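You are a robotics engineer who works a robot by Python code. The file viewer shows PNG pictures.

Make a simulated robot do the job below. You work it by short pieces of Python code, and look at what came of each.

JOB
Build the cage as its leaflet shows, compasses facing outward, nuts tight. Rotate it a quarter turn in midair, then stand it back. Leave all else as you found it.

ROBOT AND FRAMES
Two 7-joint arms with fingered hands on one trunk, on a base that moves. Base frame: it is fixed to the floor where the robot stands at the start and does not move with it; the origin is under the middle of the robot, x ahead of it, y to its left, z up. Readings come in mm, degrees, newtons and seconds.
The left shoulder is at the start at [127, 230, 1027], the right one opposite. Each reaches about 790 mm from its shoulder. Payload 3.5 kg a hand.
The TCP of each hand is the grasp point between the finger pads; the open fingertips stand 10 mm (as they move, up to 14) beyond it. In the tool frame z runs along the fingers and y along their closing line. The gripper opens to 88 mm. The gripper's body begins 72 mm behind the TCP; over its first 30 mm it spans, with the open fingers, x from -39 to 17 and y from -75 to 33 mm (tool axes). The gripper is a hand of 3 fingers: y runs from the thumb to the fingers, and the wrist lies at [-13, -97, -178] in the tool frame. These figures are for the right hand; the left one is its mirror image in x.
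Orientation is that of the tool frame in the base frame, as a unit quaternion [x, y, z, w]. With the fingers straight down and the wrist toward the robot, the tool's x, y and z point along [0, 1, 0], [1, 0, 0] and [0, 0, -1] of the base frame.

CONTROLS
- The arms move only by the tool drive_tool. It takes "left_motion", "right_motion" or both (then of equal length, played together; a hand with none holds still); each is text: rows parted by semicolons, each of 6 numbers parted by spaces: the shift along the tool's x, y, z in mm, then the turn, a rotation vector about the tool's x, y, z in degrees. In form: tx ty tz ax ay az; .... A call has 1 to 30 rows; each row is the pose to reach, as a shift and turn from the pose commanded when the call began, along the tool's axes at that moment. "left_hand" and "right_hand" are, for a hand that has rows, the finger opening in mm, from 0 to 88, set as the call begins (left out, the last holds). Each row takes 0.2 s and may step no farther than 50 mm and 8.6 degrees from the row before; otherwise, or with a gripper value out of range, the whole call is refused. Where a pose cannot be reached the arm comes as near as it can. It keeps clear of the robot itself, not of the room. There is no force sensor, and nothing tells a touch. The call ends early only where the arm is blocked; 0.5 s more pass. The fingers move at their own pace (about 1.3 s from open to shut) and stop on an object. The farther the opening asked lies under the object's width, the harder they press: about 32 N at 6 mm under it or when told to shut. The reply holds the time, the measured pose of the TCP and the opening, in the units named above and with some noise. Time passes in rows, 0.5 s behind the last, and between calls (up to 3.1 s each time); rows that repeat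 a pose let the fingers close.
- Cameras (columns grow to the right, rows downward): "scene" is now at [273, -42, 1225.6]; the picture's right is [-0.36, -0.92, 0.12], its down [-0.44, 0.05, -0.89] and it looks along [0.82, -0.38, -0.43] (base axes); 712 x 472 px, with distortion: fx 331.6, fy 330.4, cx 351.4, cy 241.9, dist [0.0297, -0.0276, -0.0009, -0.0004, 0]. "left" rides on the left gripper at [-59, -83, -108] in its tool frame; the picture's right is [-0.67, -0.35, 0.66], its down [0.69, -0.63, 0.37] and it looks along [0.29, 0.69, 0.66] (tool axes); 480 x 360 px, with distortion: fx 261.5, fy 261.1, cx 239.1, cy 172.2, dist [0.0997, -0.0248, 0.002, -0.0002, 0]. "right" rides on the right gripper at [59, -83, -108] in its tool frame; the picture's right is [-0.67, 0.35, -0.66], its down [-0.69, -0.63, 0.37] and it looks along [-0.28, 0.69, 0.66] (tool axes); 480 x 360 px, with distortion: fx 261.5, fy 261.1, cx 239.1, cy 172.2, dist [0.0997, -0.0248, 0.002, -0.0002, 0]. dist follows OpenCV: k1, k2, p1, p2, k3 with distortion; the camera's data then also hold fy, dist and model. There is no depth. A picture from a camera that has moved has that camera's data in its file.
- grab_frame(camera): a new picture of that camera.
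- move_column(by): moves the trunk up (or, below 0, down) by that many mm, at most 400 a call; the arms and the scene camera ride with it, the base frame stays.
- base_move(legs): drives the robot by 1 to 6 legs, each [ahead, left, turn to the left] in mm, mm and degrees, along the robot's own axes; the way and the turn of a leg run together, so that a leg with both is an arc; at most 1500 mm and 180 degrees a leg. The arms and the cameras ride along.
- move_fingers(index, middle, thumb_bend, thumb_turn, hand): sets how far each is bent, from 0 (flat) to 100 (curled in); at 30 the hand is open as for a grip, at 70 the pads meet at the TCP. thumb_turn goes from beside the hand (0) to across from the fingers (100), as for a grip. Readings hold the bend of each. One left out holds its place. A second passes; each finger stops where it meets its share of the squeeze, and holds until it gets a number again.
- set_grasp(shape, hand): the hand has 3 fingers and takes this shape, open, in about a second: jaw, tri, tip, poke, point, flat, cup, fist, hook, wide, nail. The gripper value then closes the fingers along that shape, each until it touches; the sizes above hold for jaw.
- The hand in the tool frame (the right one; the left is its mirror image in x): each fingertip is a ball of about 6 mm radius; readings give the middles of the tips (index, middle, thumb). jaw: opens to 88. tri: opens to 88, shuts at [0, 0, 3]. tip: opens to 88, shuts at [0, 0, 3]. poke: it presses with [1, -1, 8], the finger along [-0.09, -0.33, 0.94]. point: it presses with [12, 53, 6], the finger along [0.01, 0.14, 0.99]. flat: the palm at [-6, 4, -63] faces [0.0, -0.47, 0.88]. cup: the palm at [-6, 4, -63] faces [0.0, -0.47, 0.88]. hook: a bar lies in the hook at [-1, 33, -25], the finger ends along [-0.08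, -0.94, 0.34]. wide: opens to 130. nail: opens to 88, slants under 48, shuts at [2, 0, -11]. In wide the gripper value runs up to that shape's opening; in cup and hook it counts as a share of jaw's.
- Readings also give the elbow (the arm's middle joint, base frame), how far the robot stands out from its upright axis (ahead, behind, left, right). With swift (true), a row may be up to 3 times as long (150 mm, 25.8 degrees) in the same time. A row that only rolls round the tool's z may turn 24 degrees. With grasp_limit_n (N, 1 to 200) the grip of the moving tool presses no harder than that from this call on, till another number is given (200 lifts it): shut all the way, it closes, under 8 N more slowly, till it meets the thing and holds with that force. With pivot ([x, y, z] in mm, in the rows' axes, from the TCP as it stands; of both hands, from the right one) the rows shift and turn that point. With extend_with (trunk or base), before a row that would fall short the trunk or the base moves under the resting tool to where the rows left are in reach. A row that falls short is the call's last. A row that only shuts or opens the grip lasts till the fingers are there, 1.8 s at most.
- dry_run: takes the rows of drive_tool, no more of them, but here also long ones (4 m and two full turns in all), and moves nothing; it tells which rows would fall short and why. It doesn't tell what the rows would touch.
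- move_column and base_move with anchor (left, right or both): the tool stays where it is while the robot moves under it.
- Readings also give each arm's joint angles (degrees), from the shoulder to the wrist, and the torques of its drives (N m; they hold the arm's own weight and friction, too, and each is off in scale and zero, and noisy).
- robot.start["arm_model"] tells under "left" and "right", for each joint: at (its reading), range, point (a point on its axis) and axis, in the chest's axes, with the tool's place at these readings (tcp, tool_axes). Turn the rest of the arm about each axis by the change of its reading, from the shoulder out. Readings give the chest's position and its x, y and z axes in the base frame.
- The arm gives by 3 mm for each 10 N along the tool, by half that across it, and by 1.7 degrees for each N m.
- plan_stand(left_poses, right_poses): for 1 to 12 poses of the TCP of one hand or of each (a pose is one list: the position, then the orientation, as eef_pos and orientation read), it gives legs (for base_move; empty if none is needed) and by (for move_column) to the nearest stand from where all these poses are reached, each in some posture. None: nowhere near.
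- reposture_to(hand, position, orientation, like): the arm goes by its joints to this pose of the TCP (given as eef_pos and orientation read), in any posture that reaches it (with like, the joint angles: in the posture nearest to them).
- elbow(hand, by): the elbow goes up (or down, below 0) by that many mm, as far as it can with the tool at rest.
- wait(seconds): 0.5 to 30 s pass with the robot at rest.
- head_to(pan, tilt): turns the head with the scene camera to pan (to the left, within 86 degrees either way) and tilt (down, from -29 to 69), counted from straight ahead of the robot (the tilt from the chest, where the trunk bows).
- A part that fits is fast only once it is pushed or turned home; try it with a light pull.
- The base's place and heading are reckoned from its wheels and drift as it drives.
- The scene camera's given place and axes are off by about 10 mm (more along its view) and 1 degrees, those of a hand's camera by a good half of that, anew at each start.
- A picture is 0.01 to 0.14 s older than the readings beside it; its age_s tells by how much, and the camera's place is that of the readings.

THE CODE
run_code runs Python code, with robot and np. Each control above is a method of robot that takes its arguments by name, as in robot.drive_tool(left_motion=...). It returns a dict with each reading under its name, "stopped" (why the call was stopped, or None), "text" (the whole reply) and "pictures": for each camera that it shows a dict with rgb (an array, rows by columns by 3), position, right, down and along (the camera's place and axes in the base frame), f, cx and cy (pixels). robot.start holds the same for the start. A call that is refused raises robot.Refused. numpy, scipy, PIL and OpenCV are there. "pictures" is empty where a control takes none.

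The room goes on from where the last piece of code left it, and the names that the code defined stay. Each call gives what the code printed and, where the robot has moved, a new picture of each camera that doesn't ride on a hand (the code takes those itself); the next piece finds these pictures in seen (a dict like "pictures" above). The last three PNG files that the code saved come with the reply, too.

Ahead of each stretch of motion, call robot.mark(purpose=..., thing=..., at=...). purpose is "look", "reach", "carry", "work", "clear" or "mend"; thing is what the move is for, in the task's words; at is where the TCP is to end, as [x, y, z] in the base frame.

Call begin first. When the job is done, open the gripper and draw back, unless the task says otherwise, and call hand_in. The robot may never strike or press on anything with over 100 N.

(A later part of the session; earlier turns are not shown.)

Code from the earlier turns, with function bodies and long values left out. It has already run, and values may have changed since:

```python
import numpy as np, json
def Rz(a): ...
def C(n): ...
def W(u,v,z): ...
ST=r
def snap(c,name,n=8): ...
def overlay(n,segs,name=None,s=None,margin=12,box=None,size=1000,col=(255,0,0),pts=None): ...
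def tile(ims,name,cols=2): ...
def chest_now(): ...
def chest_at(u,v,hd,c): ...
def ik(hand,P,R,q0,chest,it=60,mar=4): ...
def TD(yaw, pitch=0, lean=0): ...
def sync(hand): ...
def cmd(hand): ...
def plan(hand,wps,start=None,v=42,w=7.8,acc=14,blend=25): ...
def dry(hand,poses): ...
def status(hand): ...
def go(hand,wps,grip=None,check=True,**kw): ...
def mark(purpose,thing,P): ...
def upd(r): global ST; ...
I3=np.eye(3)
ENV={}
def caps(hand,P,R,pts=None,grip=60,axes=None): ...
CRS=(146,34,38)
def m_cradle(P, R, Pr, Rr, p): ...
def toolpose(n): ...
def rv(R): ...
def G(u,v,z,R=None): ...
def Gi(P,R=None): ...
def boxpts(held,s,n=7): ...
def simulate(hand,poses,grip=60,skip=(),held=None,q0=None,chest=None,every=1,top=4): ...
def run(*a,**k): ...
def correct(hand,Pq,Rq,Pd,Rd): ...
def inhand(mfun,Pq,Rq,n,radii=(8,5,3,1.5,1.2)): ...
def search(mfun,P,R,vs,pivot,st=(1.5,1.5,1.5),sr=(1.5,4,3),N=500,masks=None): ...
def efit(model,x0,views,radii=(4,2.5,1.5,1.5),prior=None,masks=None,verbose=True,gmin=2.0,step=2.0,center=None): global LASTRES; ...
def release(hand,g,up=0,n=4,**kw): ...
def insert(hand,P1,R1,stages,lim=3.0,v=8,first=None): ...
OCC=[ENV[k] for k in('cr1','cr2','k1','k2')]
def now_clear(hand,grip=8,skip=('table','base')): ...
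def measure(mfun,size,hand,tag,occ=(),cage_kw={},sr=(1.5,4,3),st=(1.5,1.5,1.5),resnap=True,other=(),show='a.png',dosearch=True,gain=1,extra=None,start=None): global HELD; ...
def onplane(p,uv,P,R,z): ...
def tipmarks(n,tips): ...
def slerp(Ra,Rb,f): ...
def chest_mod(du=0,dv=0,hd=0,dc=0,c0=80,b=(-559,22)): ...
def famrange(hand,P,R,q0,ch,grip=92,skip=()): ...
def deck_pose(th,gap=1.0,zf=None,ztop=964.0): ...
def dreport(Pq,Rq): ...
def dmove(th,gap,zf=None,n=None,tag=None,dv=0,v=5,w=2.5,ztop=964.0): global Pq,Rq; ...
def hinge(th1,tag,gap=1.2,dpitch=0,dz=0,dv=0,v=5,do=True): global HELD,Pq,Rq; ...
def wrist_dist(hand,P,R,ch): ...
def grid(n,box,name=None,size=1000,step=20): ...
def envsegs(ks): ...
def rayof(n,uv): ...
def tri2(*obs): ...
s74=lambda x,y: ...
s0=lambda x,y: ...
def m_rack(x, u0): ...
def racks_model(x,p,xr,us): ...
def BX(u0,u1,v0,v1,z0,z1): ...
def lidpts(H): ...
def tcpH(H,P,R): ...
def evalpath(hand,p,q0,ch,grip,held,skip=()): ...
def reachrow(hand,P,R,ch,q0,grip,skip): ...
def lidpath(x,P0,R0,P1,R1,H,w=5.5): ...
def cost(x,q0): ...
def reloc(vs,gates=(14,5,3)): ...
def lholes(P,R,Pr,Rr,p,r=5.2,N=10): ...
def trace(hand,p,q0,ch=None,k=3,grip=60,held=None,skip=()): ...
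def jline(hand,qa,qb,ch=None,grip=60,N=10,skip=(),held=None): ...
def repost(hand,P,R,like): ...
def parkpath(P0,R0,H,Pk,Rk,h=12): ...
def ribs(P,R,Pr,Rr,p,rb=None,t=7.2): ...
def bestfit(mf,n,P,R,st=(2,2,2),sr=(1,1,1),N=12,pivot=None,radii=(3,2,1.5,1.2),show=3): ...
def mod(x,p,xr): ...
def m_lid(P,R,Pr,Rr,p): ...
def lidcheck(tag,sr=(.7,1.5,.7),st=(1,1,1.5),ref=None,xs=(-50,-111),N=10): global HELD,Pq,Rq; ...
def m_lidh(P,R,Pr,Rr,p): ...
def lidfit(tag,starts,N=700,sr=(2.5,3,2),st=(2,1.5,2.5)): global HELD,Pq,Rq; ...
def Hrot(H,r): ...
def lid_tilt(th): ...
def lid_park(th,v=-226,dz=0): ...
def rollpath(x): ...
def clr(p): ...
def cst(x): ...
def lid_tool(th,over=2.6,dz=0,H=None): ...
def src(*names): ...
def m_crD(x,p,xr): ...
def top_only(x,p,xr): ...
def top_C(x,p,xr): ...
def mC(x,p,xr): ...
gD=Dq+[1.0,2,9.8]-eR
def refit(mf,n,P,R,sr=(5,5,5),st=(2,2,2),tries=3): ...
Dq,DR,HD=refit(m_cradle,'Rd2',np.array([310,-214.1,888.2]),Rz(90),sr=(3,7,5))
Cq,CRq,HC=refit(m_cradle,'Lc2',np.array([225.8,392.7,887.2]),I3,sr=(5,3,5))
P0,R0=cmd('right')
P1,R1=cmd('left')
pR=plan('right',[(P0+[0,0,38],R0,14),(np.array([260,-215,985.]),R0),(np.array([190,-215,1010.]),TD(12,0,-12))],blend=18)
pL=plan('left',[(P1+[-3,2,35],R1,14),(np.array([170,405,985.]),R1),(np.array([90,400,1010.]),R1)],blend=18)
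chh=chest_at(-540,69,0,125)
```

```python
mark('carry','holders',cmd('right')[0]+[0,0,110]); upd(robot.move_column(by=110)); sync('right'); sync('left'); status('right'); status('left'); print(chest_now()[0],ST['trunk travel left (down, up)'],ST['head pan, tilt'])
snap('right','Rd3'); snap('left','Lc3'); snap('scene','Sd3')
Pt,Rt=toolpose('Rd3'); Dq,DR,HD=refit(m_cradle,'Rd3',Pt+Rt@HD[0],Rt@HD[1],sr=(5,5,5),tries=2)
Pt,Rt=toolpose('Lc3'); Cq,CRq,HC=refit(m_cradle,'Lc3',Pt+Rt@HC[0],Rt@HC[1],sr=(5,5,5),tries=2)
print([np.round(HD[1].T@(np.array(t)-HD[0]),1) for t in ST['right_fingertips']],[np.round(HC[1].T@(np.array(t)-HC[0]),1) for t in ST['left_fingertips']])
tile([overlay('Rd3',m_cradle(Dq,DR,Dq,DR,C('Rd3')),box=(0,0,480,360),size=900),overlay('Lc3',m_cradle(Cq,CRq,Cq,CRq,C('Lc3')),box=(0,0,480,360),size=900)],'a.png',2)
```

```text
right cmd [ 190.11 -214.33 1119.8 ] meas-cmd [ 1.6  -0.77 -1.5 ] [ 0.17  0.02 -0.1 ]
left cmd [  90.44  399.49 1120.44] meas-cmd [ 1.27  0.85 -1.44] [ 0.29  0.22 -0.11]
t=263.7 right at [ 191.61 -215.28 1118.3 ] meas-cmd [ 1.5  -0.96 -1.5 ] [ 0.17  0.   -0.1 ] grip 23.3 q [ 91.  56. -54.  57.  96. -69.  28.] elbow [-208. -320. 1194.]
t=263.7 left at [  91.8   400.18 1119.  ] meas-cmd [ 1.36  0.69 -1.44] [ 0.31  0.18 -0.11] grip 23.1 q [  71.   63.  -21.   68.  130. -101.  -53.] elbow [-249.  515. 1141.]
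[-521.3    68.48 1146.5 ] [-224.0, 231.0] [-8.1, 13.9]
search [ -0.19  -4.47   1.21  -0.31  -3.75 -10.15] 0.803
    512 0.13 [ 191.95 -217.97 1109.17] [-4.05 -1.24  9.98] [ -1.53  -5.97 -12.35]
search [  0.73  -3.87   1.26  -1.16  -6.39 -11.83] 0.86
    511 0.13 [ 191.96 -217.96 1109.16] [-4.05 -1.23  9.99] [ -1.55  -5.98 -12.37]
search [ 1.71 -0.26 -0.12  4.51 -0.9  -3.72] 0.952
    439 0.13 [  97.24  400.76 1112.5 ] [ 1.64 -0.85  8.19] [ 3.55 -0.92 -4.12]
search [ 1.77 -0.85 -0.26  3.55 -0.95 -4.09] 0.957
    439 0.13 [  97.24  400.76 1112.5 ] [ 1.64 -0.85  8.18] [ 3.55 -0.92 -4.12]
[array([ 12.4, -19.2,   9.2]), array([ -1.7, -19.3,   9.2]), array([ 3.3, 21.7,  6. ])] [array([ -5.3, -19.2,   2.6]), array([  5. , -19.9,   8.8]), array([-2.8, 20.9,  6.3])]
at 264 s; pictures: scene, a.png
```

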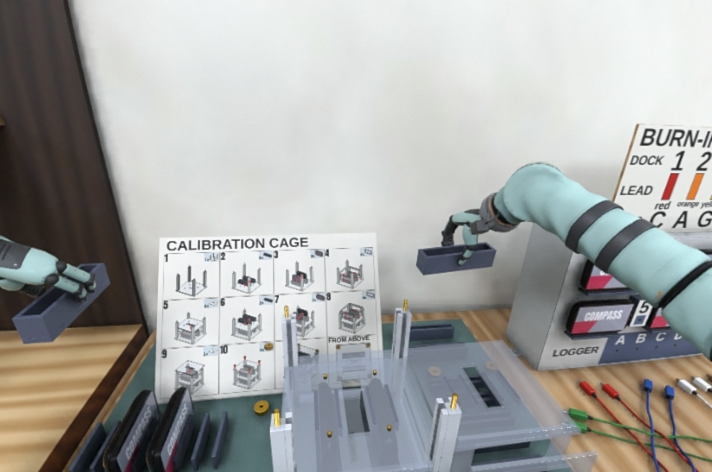

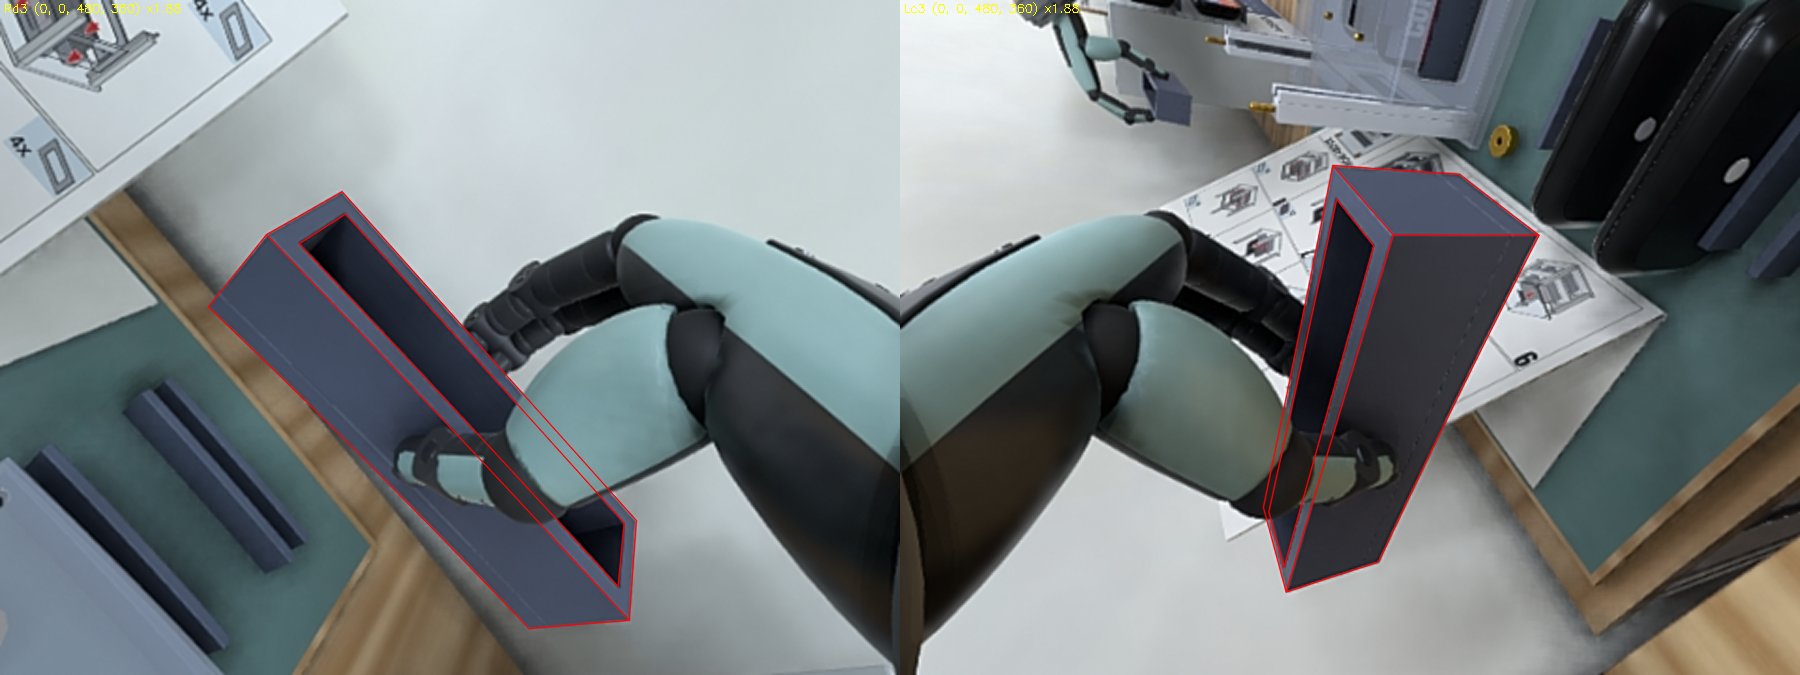

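```python
tC=(0.5,-40.8); Ph,Rh=tcpH(HC,*G(tC[0],tC[1],991+13,I3)); print(Ph)
pL=plan('left',[(np.array([10,200,1122.]),slerp(cmd('left')[1],Rh,.7)),(np.array([Ph[0],Ph[1]+8,1085.]),Rh),(Ph,Rh,18)],blend=40)
simulate('left',pL,34,skip=('table',),held=boxpts(HC,CRS),top=6); assert dry('left',pL)
mark('look','cage',cmd('left')[0]); upd(robot.head_to(pan=-8,tilt=36))
mark('carry','holder',Ph); run(left=pL); print(now_clear('left',34))
HELD=HC; Pq,Rq=measure(m_cradle,CRS,'left','c4',OCC,sr=(2,2,2),other=('right',)); print(Gi(Pq),rv(Gi(Pq,Rq)[1]))
```

```text
[  -4.76  -39.27 1011.33]
sim 17 rows, ik err 0.0 q [ 81.  23. -52.  91.  79. -77.  -1.] elbow [-169.  319. 1087.] [(13, 'held', 'deck', 16), (13, 'held', 'studBL', 8), (20, 'held', 'postBL', 8), (22, 'cam', 'postFL', 16), (24, 'held', 'k1', 16), (25, 'cam', 'studFL', 16)]
dry left 17 every row is in reach
t=269.5 left at [  -3.44  -40.56 1010.5 ] meas-cmd [ 1.31 -1.29 -0.83] [-0.07  0.09  0.24] grip 22.8 q [ 81.  23. -51.  92.  79. -78.  -0.] elbow [-169.  320. 1086.]
[(23, 'cam', 'postFL'), (25, 'idx1', 'deck'), (26, 'cam', 'studFL')]
search [-1.98 -0.63 -1.63  1.36  0.83 -1.02] 0.601
search [-2.22 -0.08 -1.67  1.94  1.1  -0.73] 0.94
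  cand [ 1.43 -0.34 10.4 ] [ 2.03  0.02 -0.18] 270 0.19
  cand [-1.67 -0.64  8.37] [ 1.15 -1.36  2.24] 451 0.12
  cand [-1.67 -0.65  8.37] [ 1.15 -1.35  2.24] 451 0.12
part in cage [  -2.01  -41.23 1001.52] [ 1.94  1.34 -1.17] | res {'Lc4': 0.08, 'Sc4': 0.16, 'Lc4#': 0.3, 'Sc4#': 0.17} map [12, 162, 10] | dv [[-1.0, -0.5, -0.3, -0.0, -0.1, -0.0], [0.2, 0.3, -0.1, 0.0, 0.0, -0.0], [0.1, 0.2, 0.2, -0.0, 0.0, -0.0]]
Traceback (most recent call last):
  File "code208", line 7, in <module>
    HELD=HC; Pq,Rq=measure(m_cradle,CRS,'left','c4',OCC,sr=(2,2,2),other=('right',)); print(Gi(Pq),rv(Gi(Pq,Rq)[1]))
                   ~~~~~~~^^^^^^^^^^^^^^^^^^^^^^^^^^^^^^^^^^^^^^^^^^^^^^^^^^^^^^^^^^
  File "code106", line 19, in measure
    Pq,Rq=joint(mfun,Pq,Rq,vs,size,occ=occ,cage_kw=cage_kw,show=show,radii=(2,1.5,1.2),extra=extra,H=(Rt.T@(Pq-Pt),Rt.T@Rq))
          ~~~~~^^^^^^^^^^^^^^^^^^^^^^^^^^^^^^^^^^^^^^^^^^^^^^^^^^^^^^^^^^^^^^^^^^^^^^^^^^^^^^^^^^^^^^^^^^^^^^^^^^^^^^^^^^^^^
  File "code16", line 64, in overlay
    al=np.concatenate(L+([proj(p,pts)] if pts is not None else [])); box=(max(int(al[:,0].min())-margin,0),max(int(al[:,1].min())-margin,0),min(int(al[:,0].max())+margin,Wd),min(int(al[:,1].max())+margin,H))
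ValueError: need at least one array to concatenate
at 270 s; pictures: scene
```

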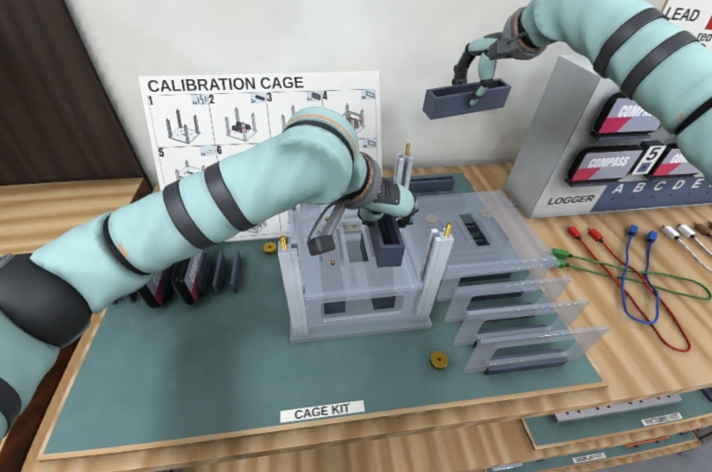

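```python
Pq,Rq=measure(m_cradle,CRS,'left','c4',OCC,sr=(2,2,2),resnap=False); print(Gi(Pq),rv(Gi(Pq,Rq)[1]))
pins=np.array([W(*G(a*50+.5,b*40-.8,979.9)) for a in(1,-1) for b in(1,-1)])
tile([overlay('Lc4',m_cradle(Pq,Rq,Pq,Rq,C('Lc4')),box=(0,0,480,360),size=900,pts=pins),overlay('Sc4',m_cradle(Pq,Rq,Pq,Rq,C('Sc4')),box=(270,170,470,350),size=750,pts=pins)],'b.png',2)
```

```text
search [-2.16 -0.6  -1.49  1.6   0.93 -1.14] 0.91
search [-2.54 -0.86 -1.9   1.24  1.39 -1.37] 0.934
  cand [ 1.43 -0.34 10.4 ] [ 2.03  0.02 -0.18] 270 0.19
  cand [-1.67 -0.65  8.37] [ 1.15 -1.36  2.24] 451 0.12
  cand [-1.67 -0.63  8.38] [ 1.15 -1.36  2.25] 451 0.12
part in cage [  -2.01  -41.23 1001.52] [ 1.94  1.34 -1.17] | res {'Lc4': 0.08, 'Sc4': 0.16, 'Lc4#': 0.3, 'Sc4#': 0.17} map [12, 162] | dv [[-1.0, -0.5, -0.3, -0.0, -0.1, -0.0], [0.2, 0.3, -0.1, 0.0, 0.0, -0.0]]
in hand [-1.67 -0.69  8.32] turned [ 1.12 -1.35  2.22]
[  -2.01  -41.23 1001.52] [ 1.94  1.34 -1.17]
at 270 s; pictures: a.png, b.png
```

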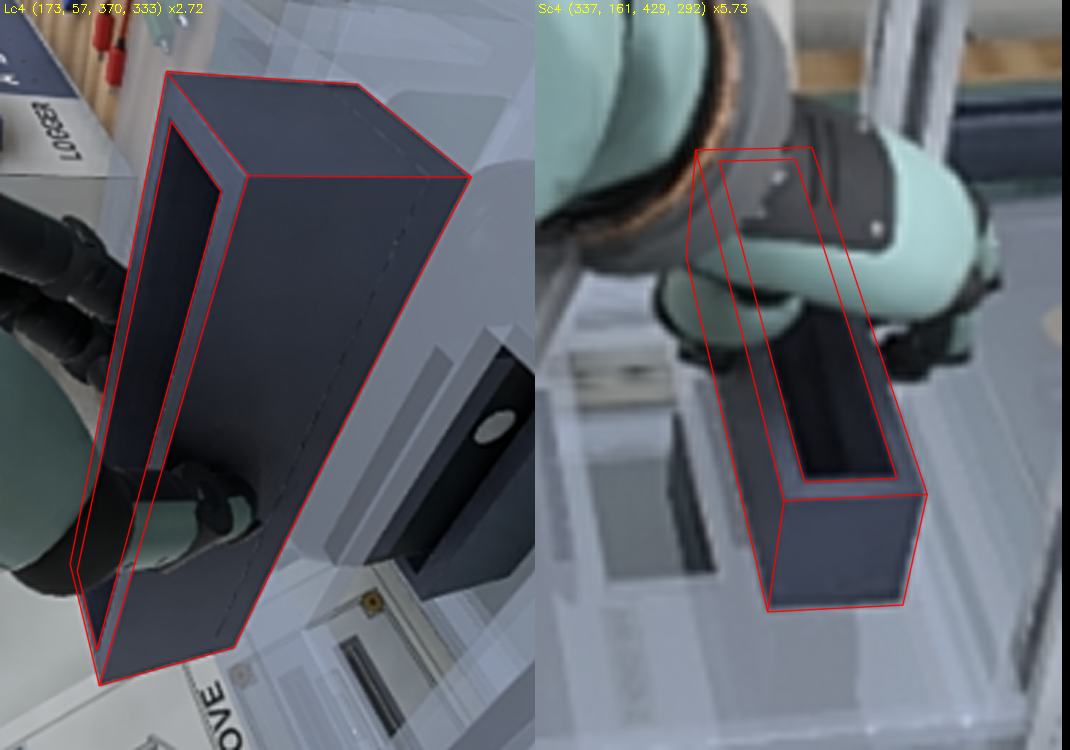

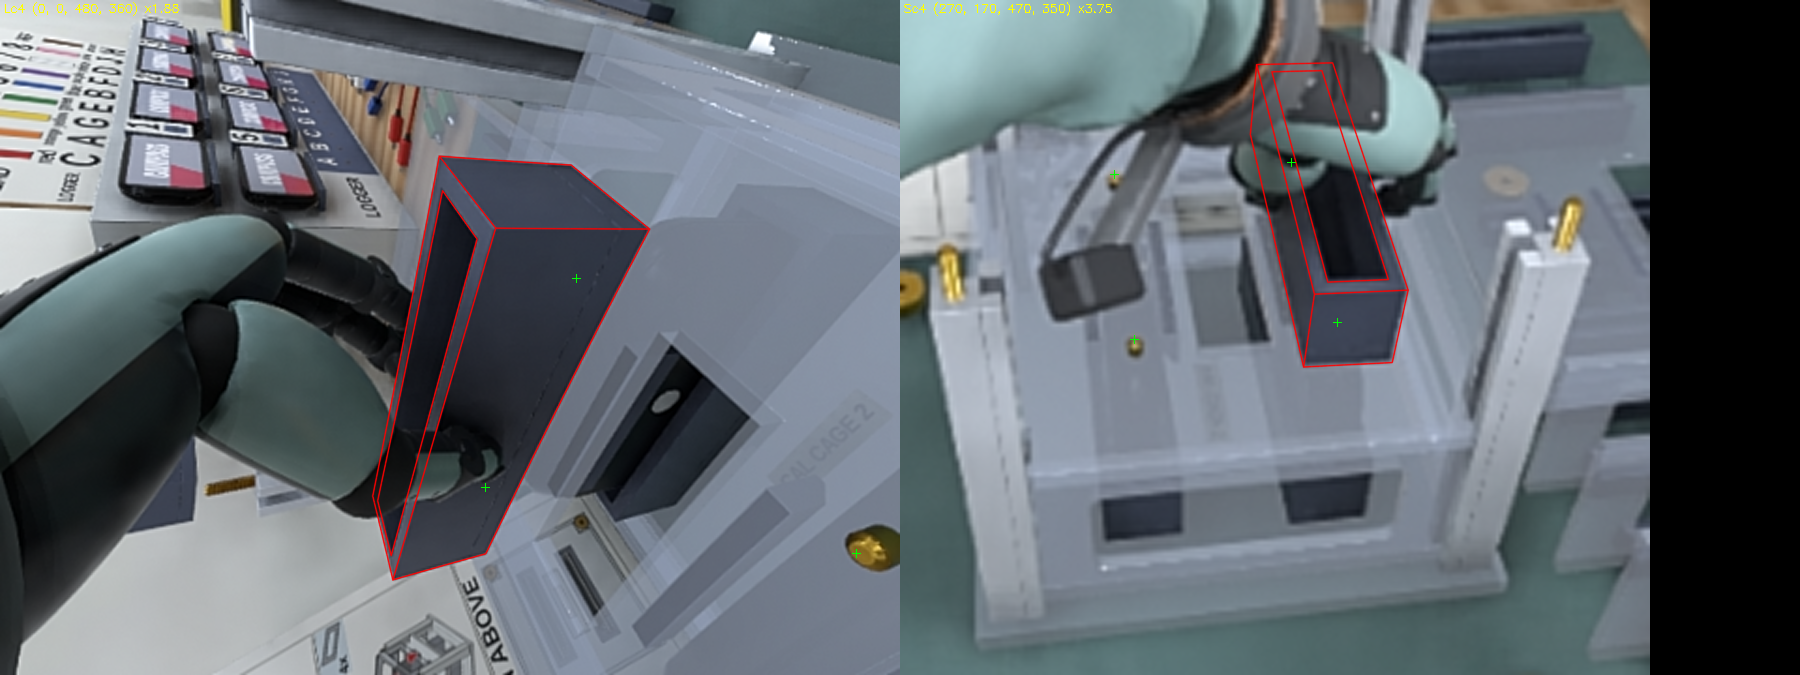

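```python
P1,R1=correct('left',Pq,Rq,*G(tC[0],tC[1],1001,I3))
mark('carry','holder',P1-[0,0,11.5]); ok=insert('left',P1,R1,[6,11.5],lim=2.5,v=5)
Pq,Rq=measure(m_cradle,CRS,'left','c5',OCC,sr=(2,2,2)); print(Gi(Pq),rv(Gi(Pq,Rq)[1]))
```

```text
down 6: give [-0.4   3.12 -0.24] F [ 1.24 -2.36 -3.15]
  down 11.5: give [-1.78  2.47  3.46] F [ 1.34 -3.65 -9.  ]
search [ 1.13  0.44  1.13 -2.54 -1.9   2.58] 0.885
search [ 1.31  0.85  1.58 -2.64 -2.48  3.17] 0.931
  cand [ 0.78 -1.18  7.4 ] [-1.43  2.69 -4.54] 359 0.16
  cand [ 1.18 -1.48  7.39] [-1.16  3.09 -5.04] 466 0.11
  cand [ 1.18 -1.48  7.4 ] [-1.16  3.1  -5.06] 468 0.12
part in cage [  0.64 -37.86 995.73] [-3.8  -3.14  3.31] | res {'Lc5': 0.09, 'Sc5': 0.18, 'Lc5#': 0.3, 'Sc5#': 0.18} map [9, 193] | dv [[0.5, -0.8, 0.7, 0.0, 0.0, -0.0], [0.1, 0.2, -0.1, -0.0, 0.0, -0.0]]
in hand [ 1.17 -1.52  7.35] turned [-1.16  3.09 -5.04]
[  0.64 -37.86 995.73] [-3.8  -3.14  3.31]
at 273 s; pictures: scene, a.png
```

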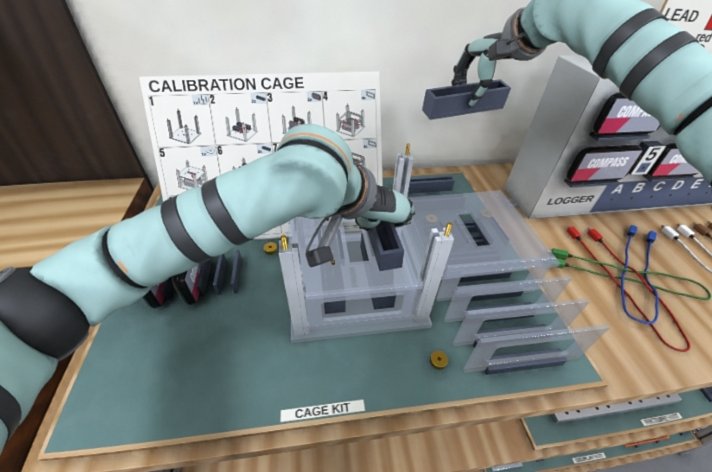

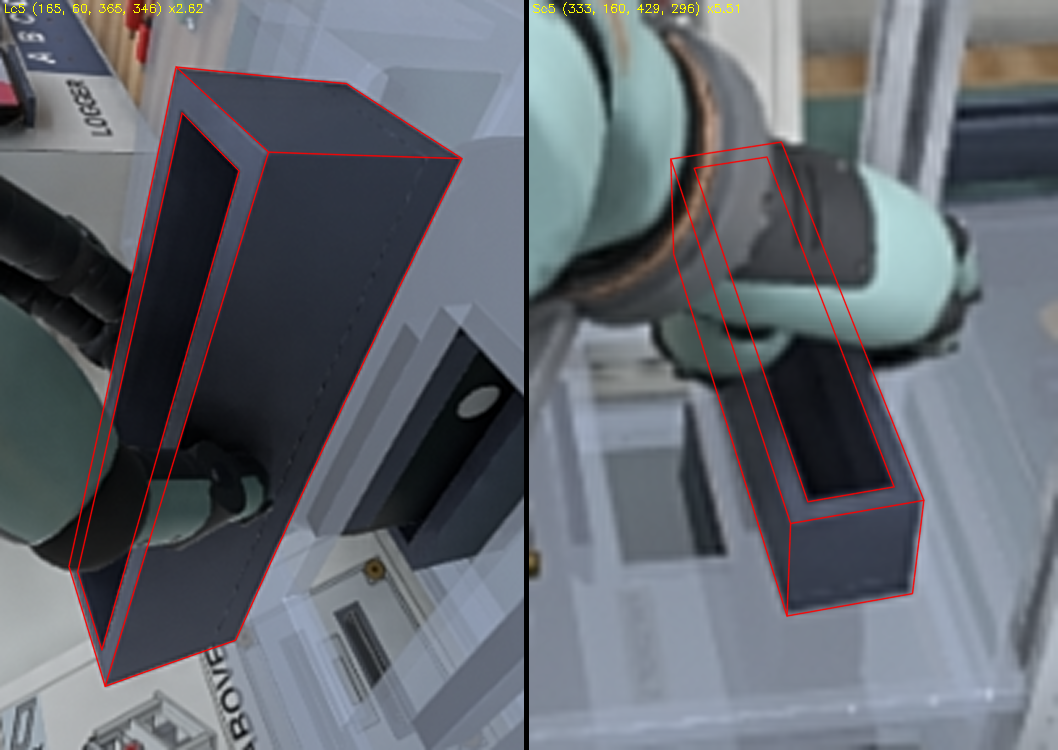

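```python
Pc,Rc=cmd('left'); mark('work','holder',Pc+[0,-4,0])
run(left=[(Pc+[0,-1.2,2.5],Rc),(Pc+[0,-2.6,2.5],Rc),(Pc+[0,-3.8,2],Rc),(Pc+[0,-4,0],Rc)])
Pq,Rq=measure(m_cradle,CRS,'left','c6',OCC,sr=(2,2,2)); print(Gi(Pq),rv(Gi(Pq,Rq)[1]))
```

```text
t=274.1 left at [ -3.15 -40.59 999.5 ] meas-cmd [-0.7   2.02  0.26] [ 0.13  0.1  -0.21] grip 24.1 q [ 78.  23. -52.  94.  74. -75.  -0.] elbow [-174.  319. 1074.]
search [ 0.93 -0.04 -0.21  1.52  2.51 -2.94] 0.916
search [ 0.59  0.04 -0.11  1.64  2.74 -3.31] 0.938
  cand [ 1.37 -1.78  7.77] [-0.18 -2.93  3.62] 432 0.11
  cand [ 1.36 -1.74  7.81] [-0.18 -2.96  3.65] 440 0.12
  cand [ 1.36 -1.74  7.81] [-0.19 -2.96  3.65] 440 0.12
part in cage [  2.03 -41.49 992.75] [-1.86  0.02  0.14] | res {'Lc6': 0.08, 'Sc6': 0.08, 'Lc6#': 0.29, 'Sc6#': 0.17} map [9, 196] | dv [[-0.3, -0.2, 0.4, 0.0, -0.1, -0.0], [-0.0, 0.2, -0.1, -0.0, 0.0, -0.0]]
in hand [ 1.36 -1.8   7.74] turned [-0.23 -2.95  3.65]
[  2.03 -41.49 992.75] [-1.86  0.02  0.14]
at 274 s; pictures: scene, a.png
```

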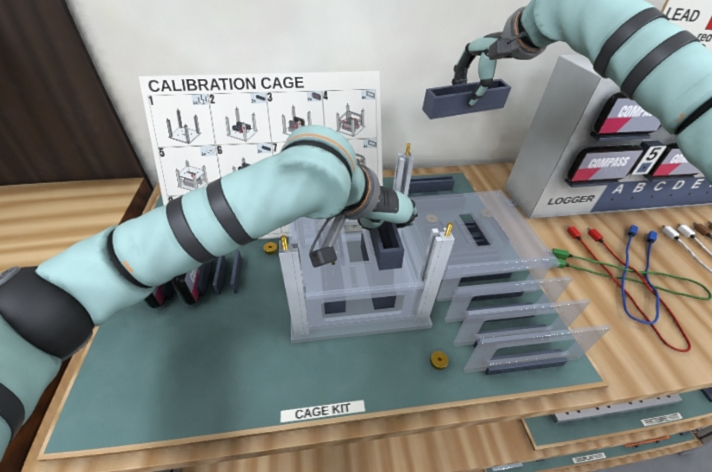

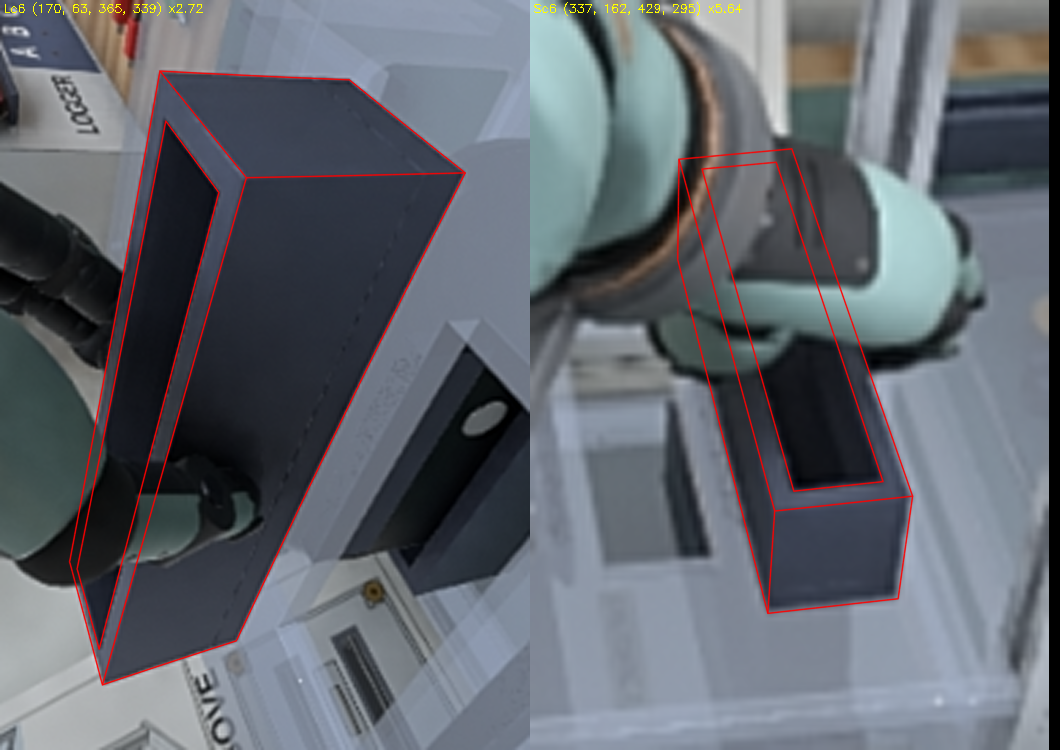

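```python
Pc,Rc=cmd('left'); mark('work','holder',Pc+[0,0,-3.5])
run(left=[(Pc+[-.5,.5,-2],Rc),(Pc+[-.5,.5,-3.5],Rc)])
mark('clear','holder',Pc); release('left',46,up=1.5,n=3)
HELD=HC
Pq,Rq=measure(m_cradle,CRS,'left','c7',OCC,sr=(1,1,1),start=G(1,-41,991,I3)); print(Gi(Pq),rv(Gi(Pq,Rq)[1]))
```

```text
t=274.7 left at [ -3.26 -41.59 997.4 ] meas-cmd [-0.32  0.52  1.66] [ 0.06 -0.01  0.01] grip 24.1 q [ 78.  23. -52.  94.  74. -75.  -0.] elbow [-174.  320. 1075.]
t=275.8 left at [ -2.29 -40.19 996.7 ] meas-cmd [ 0.65  1.92 -0.54] [-0.16  0.01 -0.05] grip 44.2 q [ 78.  23. -52.  94.  74. -75.  -0.] elbow [-173.  322. 1070.]
search [-0.55 -0.5   0.29  0.11 -0.13 -0.14] 0.93
search [-0.29 -0.93  0.07 -0.16 -0.17 -0.16] 0.966
  cand [ 1.79 -1.77  6.37] [ 1.32 -0.98  1.92] 424 0.12
  cand [ 1.79 -1.77  6.38] [ 1.33 -0.97  1.93] 424 0.13
  cand [ 1.79 -1.77  6.38] [ 1.32 -0.98  1.92] 424 0.12
part in cage [  1.53 -42.02 991.2 ] [-0.07 -0.28  0.15] | res {'Lc7': 0.07, 'Sc7': 0.17, 'Lc7#': 0.27, 'Sc7#': 0.17} map [9, 202] | dv [[-0.2, 0.3, 0.8, 0.0, 0.0, -0.1], [0.0, 0.3, -0.2, -0.0, 0.0, -0.0]]
in hand [ 1.79 -1.82  6.31] turned [ 1.27 -0.97  1.92]
[  1.53 -42.02 991.2 ] [-0.07 -0.28  0.15]
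at 276 s; pictures: scene, a.png
```

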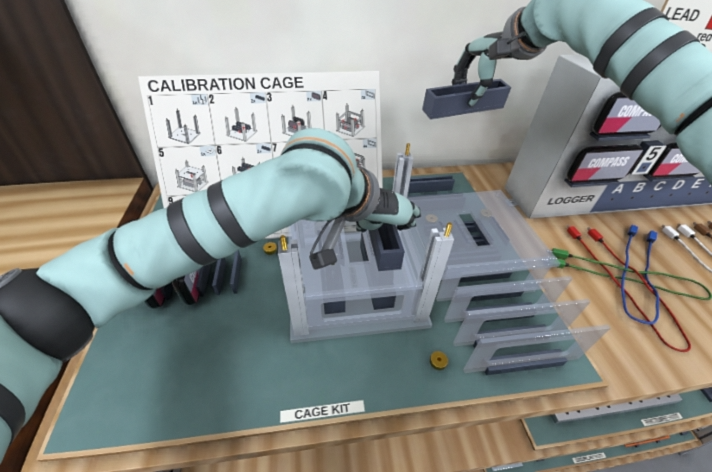

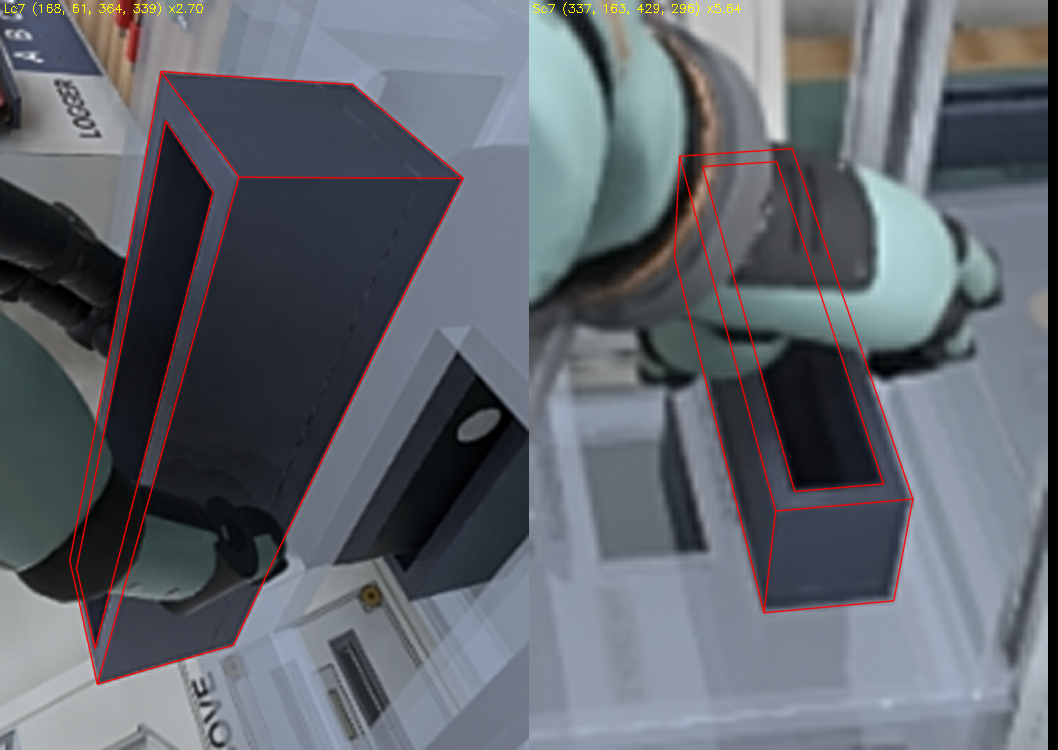

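```python
ENV['cr3']=(Pq.copy(),Rq.copy(),np.array(CRS,float)); OCC.append((Pq.copy(),Rq.copy(),np.array(CRS,float)))
def armcaps(hand,poses,grip,q0=None):
    q=np.array(ST[hand+'_joint angles'] if q0 is None else q0,float); ch=chest_now(); out=[]; f=np.linspace(0,1,8)[:,None]
    for P,R in poses:
        q,_,_,pts=ik(hand,P,R,q,ch,it=10,mar=2); cs=caps(hand,P,R,pts,grip)
        out.append((np.concatenate([a+f*(b-a) for a,b,_ in cs.values()]),np.repeat([c[2] for c in cs.values()],8)))
    return out
def armdist(pL,pR,gl=46,gr=46):
    n=max(len(pL),len(pR)); pL=list(pL)+[pL[-1]]*(n-len(pL)); pR=list(pR)+[pR[-1]]*(n-len(pR))
    return [round((np.linalg.norm(a[0][:,None]-b[0][None],axis=2)-a[1][:,None]-b[1][None]).min()) for a,b in zip(armcaps('left',pL,gl),armcaps('right',pR,gr))]
P0,R0=cmd('left'); RK=TD(-90,-6); gK=np.array([34,274.8,925.])
pL=plan('left',[(P0+[0,0,40],R0,20),(np.array([5,40,1115.]),slerp(R0,RK,.5)),(np.array([25,230,1105.]),RK),(gK+[0,0,55],RK)],blend=35)
simulate('left',pL,46,skip=('table',),top=6)
tD=(1.0,38.6); Ph,Rh=tcpH(HD,*G(tD[0],tD[1],991+13,Rz(180))); print(Ph,rv(Rh@TD(90).T))
R0=cmd('right')[1]
pR=plan('right',[(np.array([70,-110,1135.]),slerp(R0,Rh,.6)),(np.array([Ph[0],Ph[1]-10,1105.]),Rh),(Ph,Rh,18)],blend=40)
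simulate('right',pR,34,skip=('table',),held=boxpts(HD,CRS),top=6); print(len(pL),len(pR),armdist(pL,[cmd('right')]*4+pR)); dry('left',pL); dry('right',pR)
```

```text
sim 15 rows, ik err 0.0 q [  73.   48.  -40.   61.  142. -113.  -24.] elbow [-206.  451. 1101.] [(2, 'thumb1', 'cr3', 0), (21, 'cam', 'postFL', 0), (24, 'fore', 'studFL', 0), (24, 'idx1', 'cr3', 2), (25, 'idx1', 'deck', 0), (28, 'thumb1', 'comp2', 14)]
[  -2.29   40.85 1015.47] [5.3  3.09 6.04]
sim 18 rows, ik err 0.0 q [ 81.  37. -47.  73. 135. -94. -18.] elbow [-179. -253. 1111.] [(13, 'held', 'deck', 17), (17, 'held', 'studBR', 3), (24, 'held', 'k2', 17), (27, 'held', 'wB', 17), (28, 'held', 'postBL', 17), (28, 'held', 'wF', 17)]
15 18 [178, 166, 158, 159, 167, 188, 222, 258, 266, 276, 281, 277, 266, 248, 222, 198, 186, 176, 168, 160, 153, 149]
dry left 15 every row is in reach
dry right 18 every row is in reach
at 276 s; pictures: scene
```

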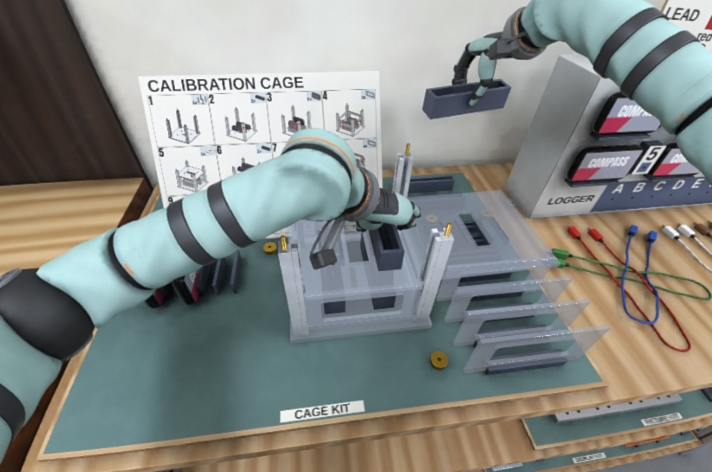

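```python
pR2=[cmd('right')]*1+pR; print(min(armdist(pL,pR2)))
mark('carry','holder',Ph); run(left=pL,right=pR2); print(now_clear('right',34),now_clear('left',46))
HELD=HD; Pq,Rq=measure(m_cradle,CRS,'right','d4',OCC,sr=(2,2,2)); print(Gi(Pq),rv(Gi(Pq,Rq)[1]@Rz(180)))
```

```text
149
t=280.6 left at [ 34.37 277.8  980.3 ] meas-cmd [0.37 3.   0.3 ] [ 0.02  0.2  -0.  ] grip 45.9 q [  73.   49.  -40.   63.  142. -112.  -24.] elbow [-210.  456. 1101.]
t=280.6 right at [  -2.33   40.88 1016.1 ] meas-cmd [-0.05  0.03  0.63] [ 0.04  0.17 -0.29] grip 23.1 q [ 81.  37. -47.  75. 135. -94. -17.] elbow [-178. -256. 1113.]
[(30, 'thumb1', 'deck'), (31, 'thumb1', 'cr3'), (42, 'thumb1', 'k2')] [(27, 'thumb1', 'comp3'), (29, 'mid1', 'comp2'), (113, 'mid1', 'leaflet')]
search [-1.32 -0.52  0.48 -0.18  0.8   4.06] 0.918
search [-1.8   0.1  -0.25  0.62 -0.22  3.28] 0.923
  cand [-3.58 -1.73  9.32] [-0.49 -1.96 -1.11] 355 0.19
  cand [-2.44 -0.8  10.27] [-0.27  0.78 -3.88] 509 0.12
  cand [-2.44 -0.8  10.27] [-0.27  0.78 -3.88] 509 0.12
part in cage [  -0.4    38.79 1005.35] [  -1.54    0.64 -176.07] | res {'Rd4': 0.17, 'Sd4': 0.19, 'Rd4#': 0.3, 'Sd4#': 0.17} map [0, 227] | dv [[0.3, 1.3, 0.1, -0.1, 0.0, -0.1], [-0.3, 0.2, -0.2, -0.0, 0.1, -0.0]]
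in hand [-2.45 -1.01  9.98] turned [-0.33  1.07 -4.1 ]
[  -0.4    38.79 1005.35] [0.42 1.   3.92]
at 281 s; pictures: scene, a.png
```

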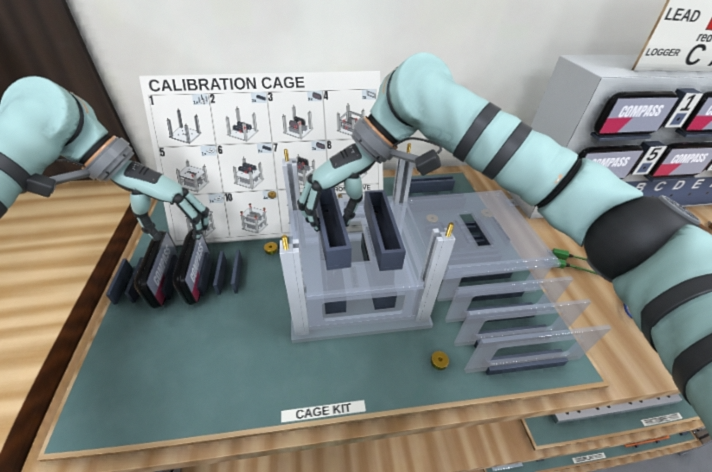

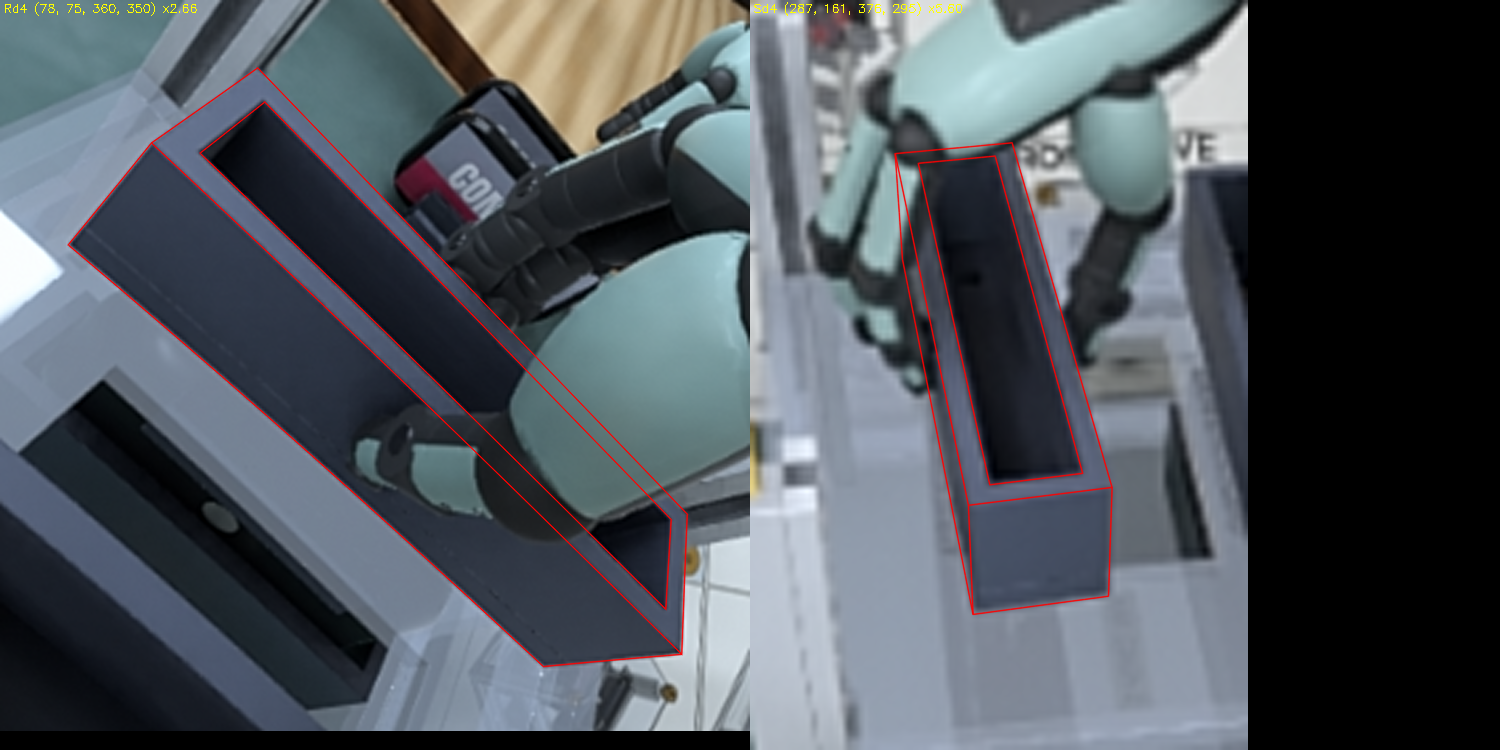

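```python
P1,R1=correct('right',Pq,Rq,*G(tD[0],tD[1],1000.5,Rz(180)))
mark('carry','holder',P1-[0,0,11]); go('right',[(P1,R1)],v=8,w=2,check=False)
Pq,Rq=measure(m_cradle,CRS,'right','d5',OCC,sr=(2,2,2)); print(Gi(Pq),rv(Gi(Pq,Rq)[1]@Rz(180)))
```

```text
t=281.8 right at [  -1.83   41.72 1010.6 ] meas-cmd [-0.77  0.85  0.02] [0.13 0.31 0.03] grip 23.1 q [ 80.  38. -47.  78. 130. -90. -15.] elbow [-186. -264. 1107.]
search [ 0.33  0.34 -0.03 -0.26 -0.11 -0.24] 0.947
search [ 0.1  -0.04 -0.05 -0.31 -0.13 -0.14] 0.939
  cand [-2.48 -0.82 10.26] [ 0.01 -0.21  0.17] 506 0.12
  cand [-2.48 -0.82 10.27] [ 0.01 -0.21  0.17] 506 0.12
  cand [-2.48 -0.82 10.26] [ 0.01 -0.21  0.17] 506 0.12
part in cage [   1.09   38.81 1000.17] [   0.05    0.34 -179.86] | res {'Rd5': 0.08, 'Sd5': 0.21, 'Rd5#': 0.33, 'Sd5#': 0.17} map [3, 236] | dv [[1.1, 1.2, 0.8, -0.0, -0.0, -0.1], [-0.2, 0.2, -0.2, 0.0, 0.1, -0.0]]
in hand [-2.49 -0.94 10.08] turned [-0.03 -0.01  0.02]
[   1.09   38.81 1000.17] [ 0.22 -0.03  0.14]
at 282 s; pictures: scene, a.png
```

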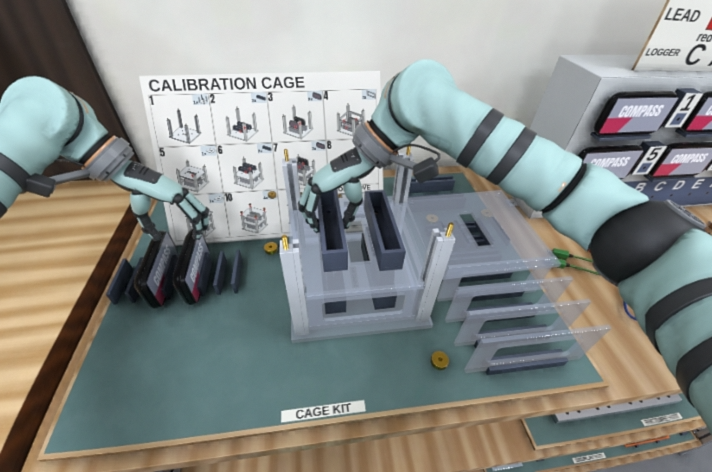

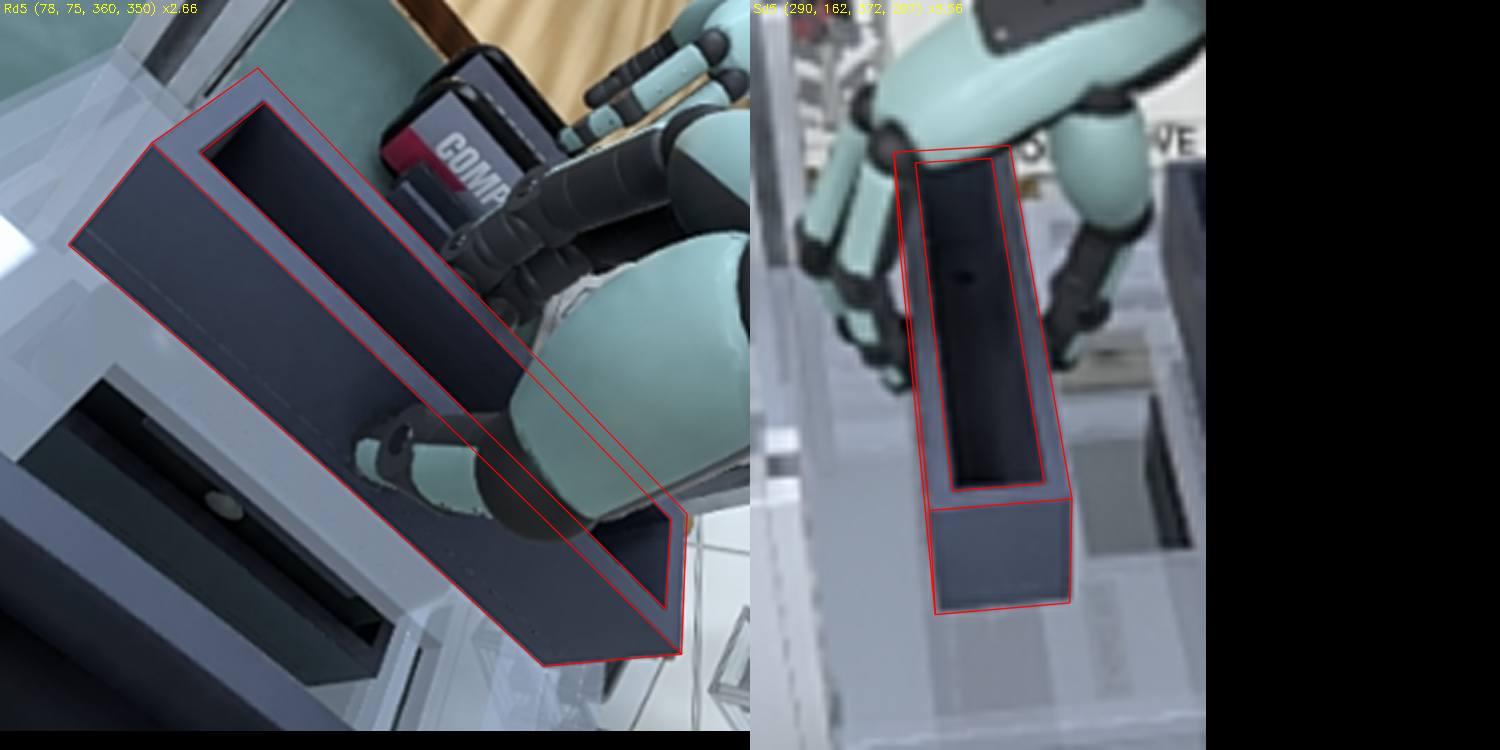

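```python
P1,R1=cmd('right'); mark('work','holder',P1-[0,0,11.5]); ok=insert('right',P1,R1,[11.5],v=5,first=True)
Pq,Rq=measure(m_cradle,CRS,'right','d6',OCC,sr=(2,2,2)); print(Gi(Pq),rv(Gi(Pq,Rq)[1]@Rz(180)))
```

```text
down 11.5: give [-0.03 -0.55  3.12] F [-0.86 -0.37 -4.96]
search [ 0.01  0.47  0.21  0.28  0.1  -0.13] 0.963
search [0.21 0.51 0.24 0.33 0.43 0.17] 0.948
  cand [-2.54 -0.68  9.93] [-0.1  -0.23  0.18] 507 0.12
  cand [-2.55 -0.73  9.86] [-0.14 -0.13  0.13] 510 0.12
  cand [-2.54 -0.73  9.86] [-0.14 -0.14  0.13] 510 0.12
part in cage [  0.25  38.71 991.48] [  -0.07    0.66 -179.95] | res {'Rd6': 0.09, 'Sd6': 0.29, 'Rd6#': 0.33, 'Sd6#': 0.17} map [1, 242] | dv [[0.4, 0.9, 0.3, -0.0, 0.0, -0.1], [-0.2, 0.1, -0.2, -0.0, 0.1, -0.0]]
in hand [-2.54 -0.87  9.66] turned [-0.2   0.05 -0.01]
[  0.25  38.71 991.48] [0.42 0.04 0.05]
at 283 s; pictures: scene, a.png
```

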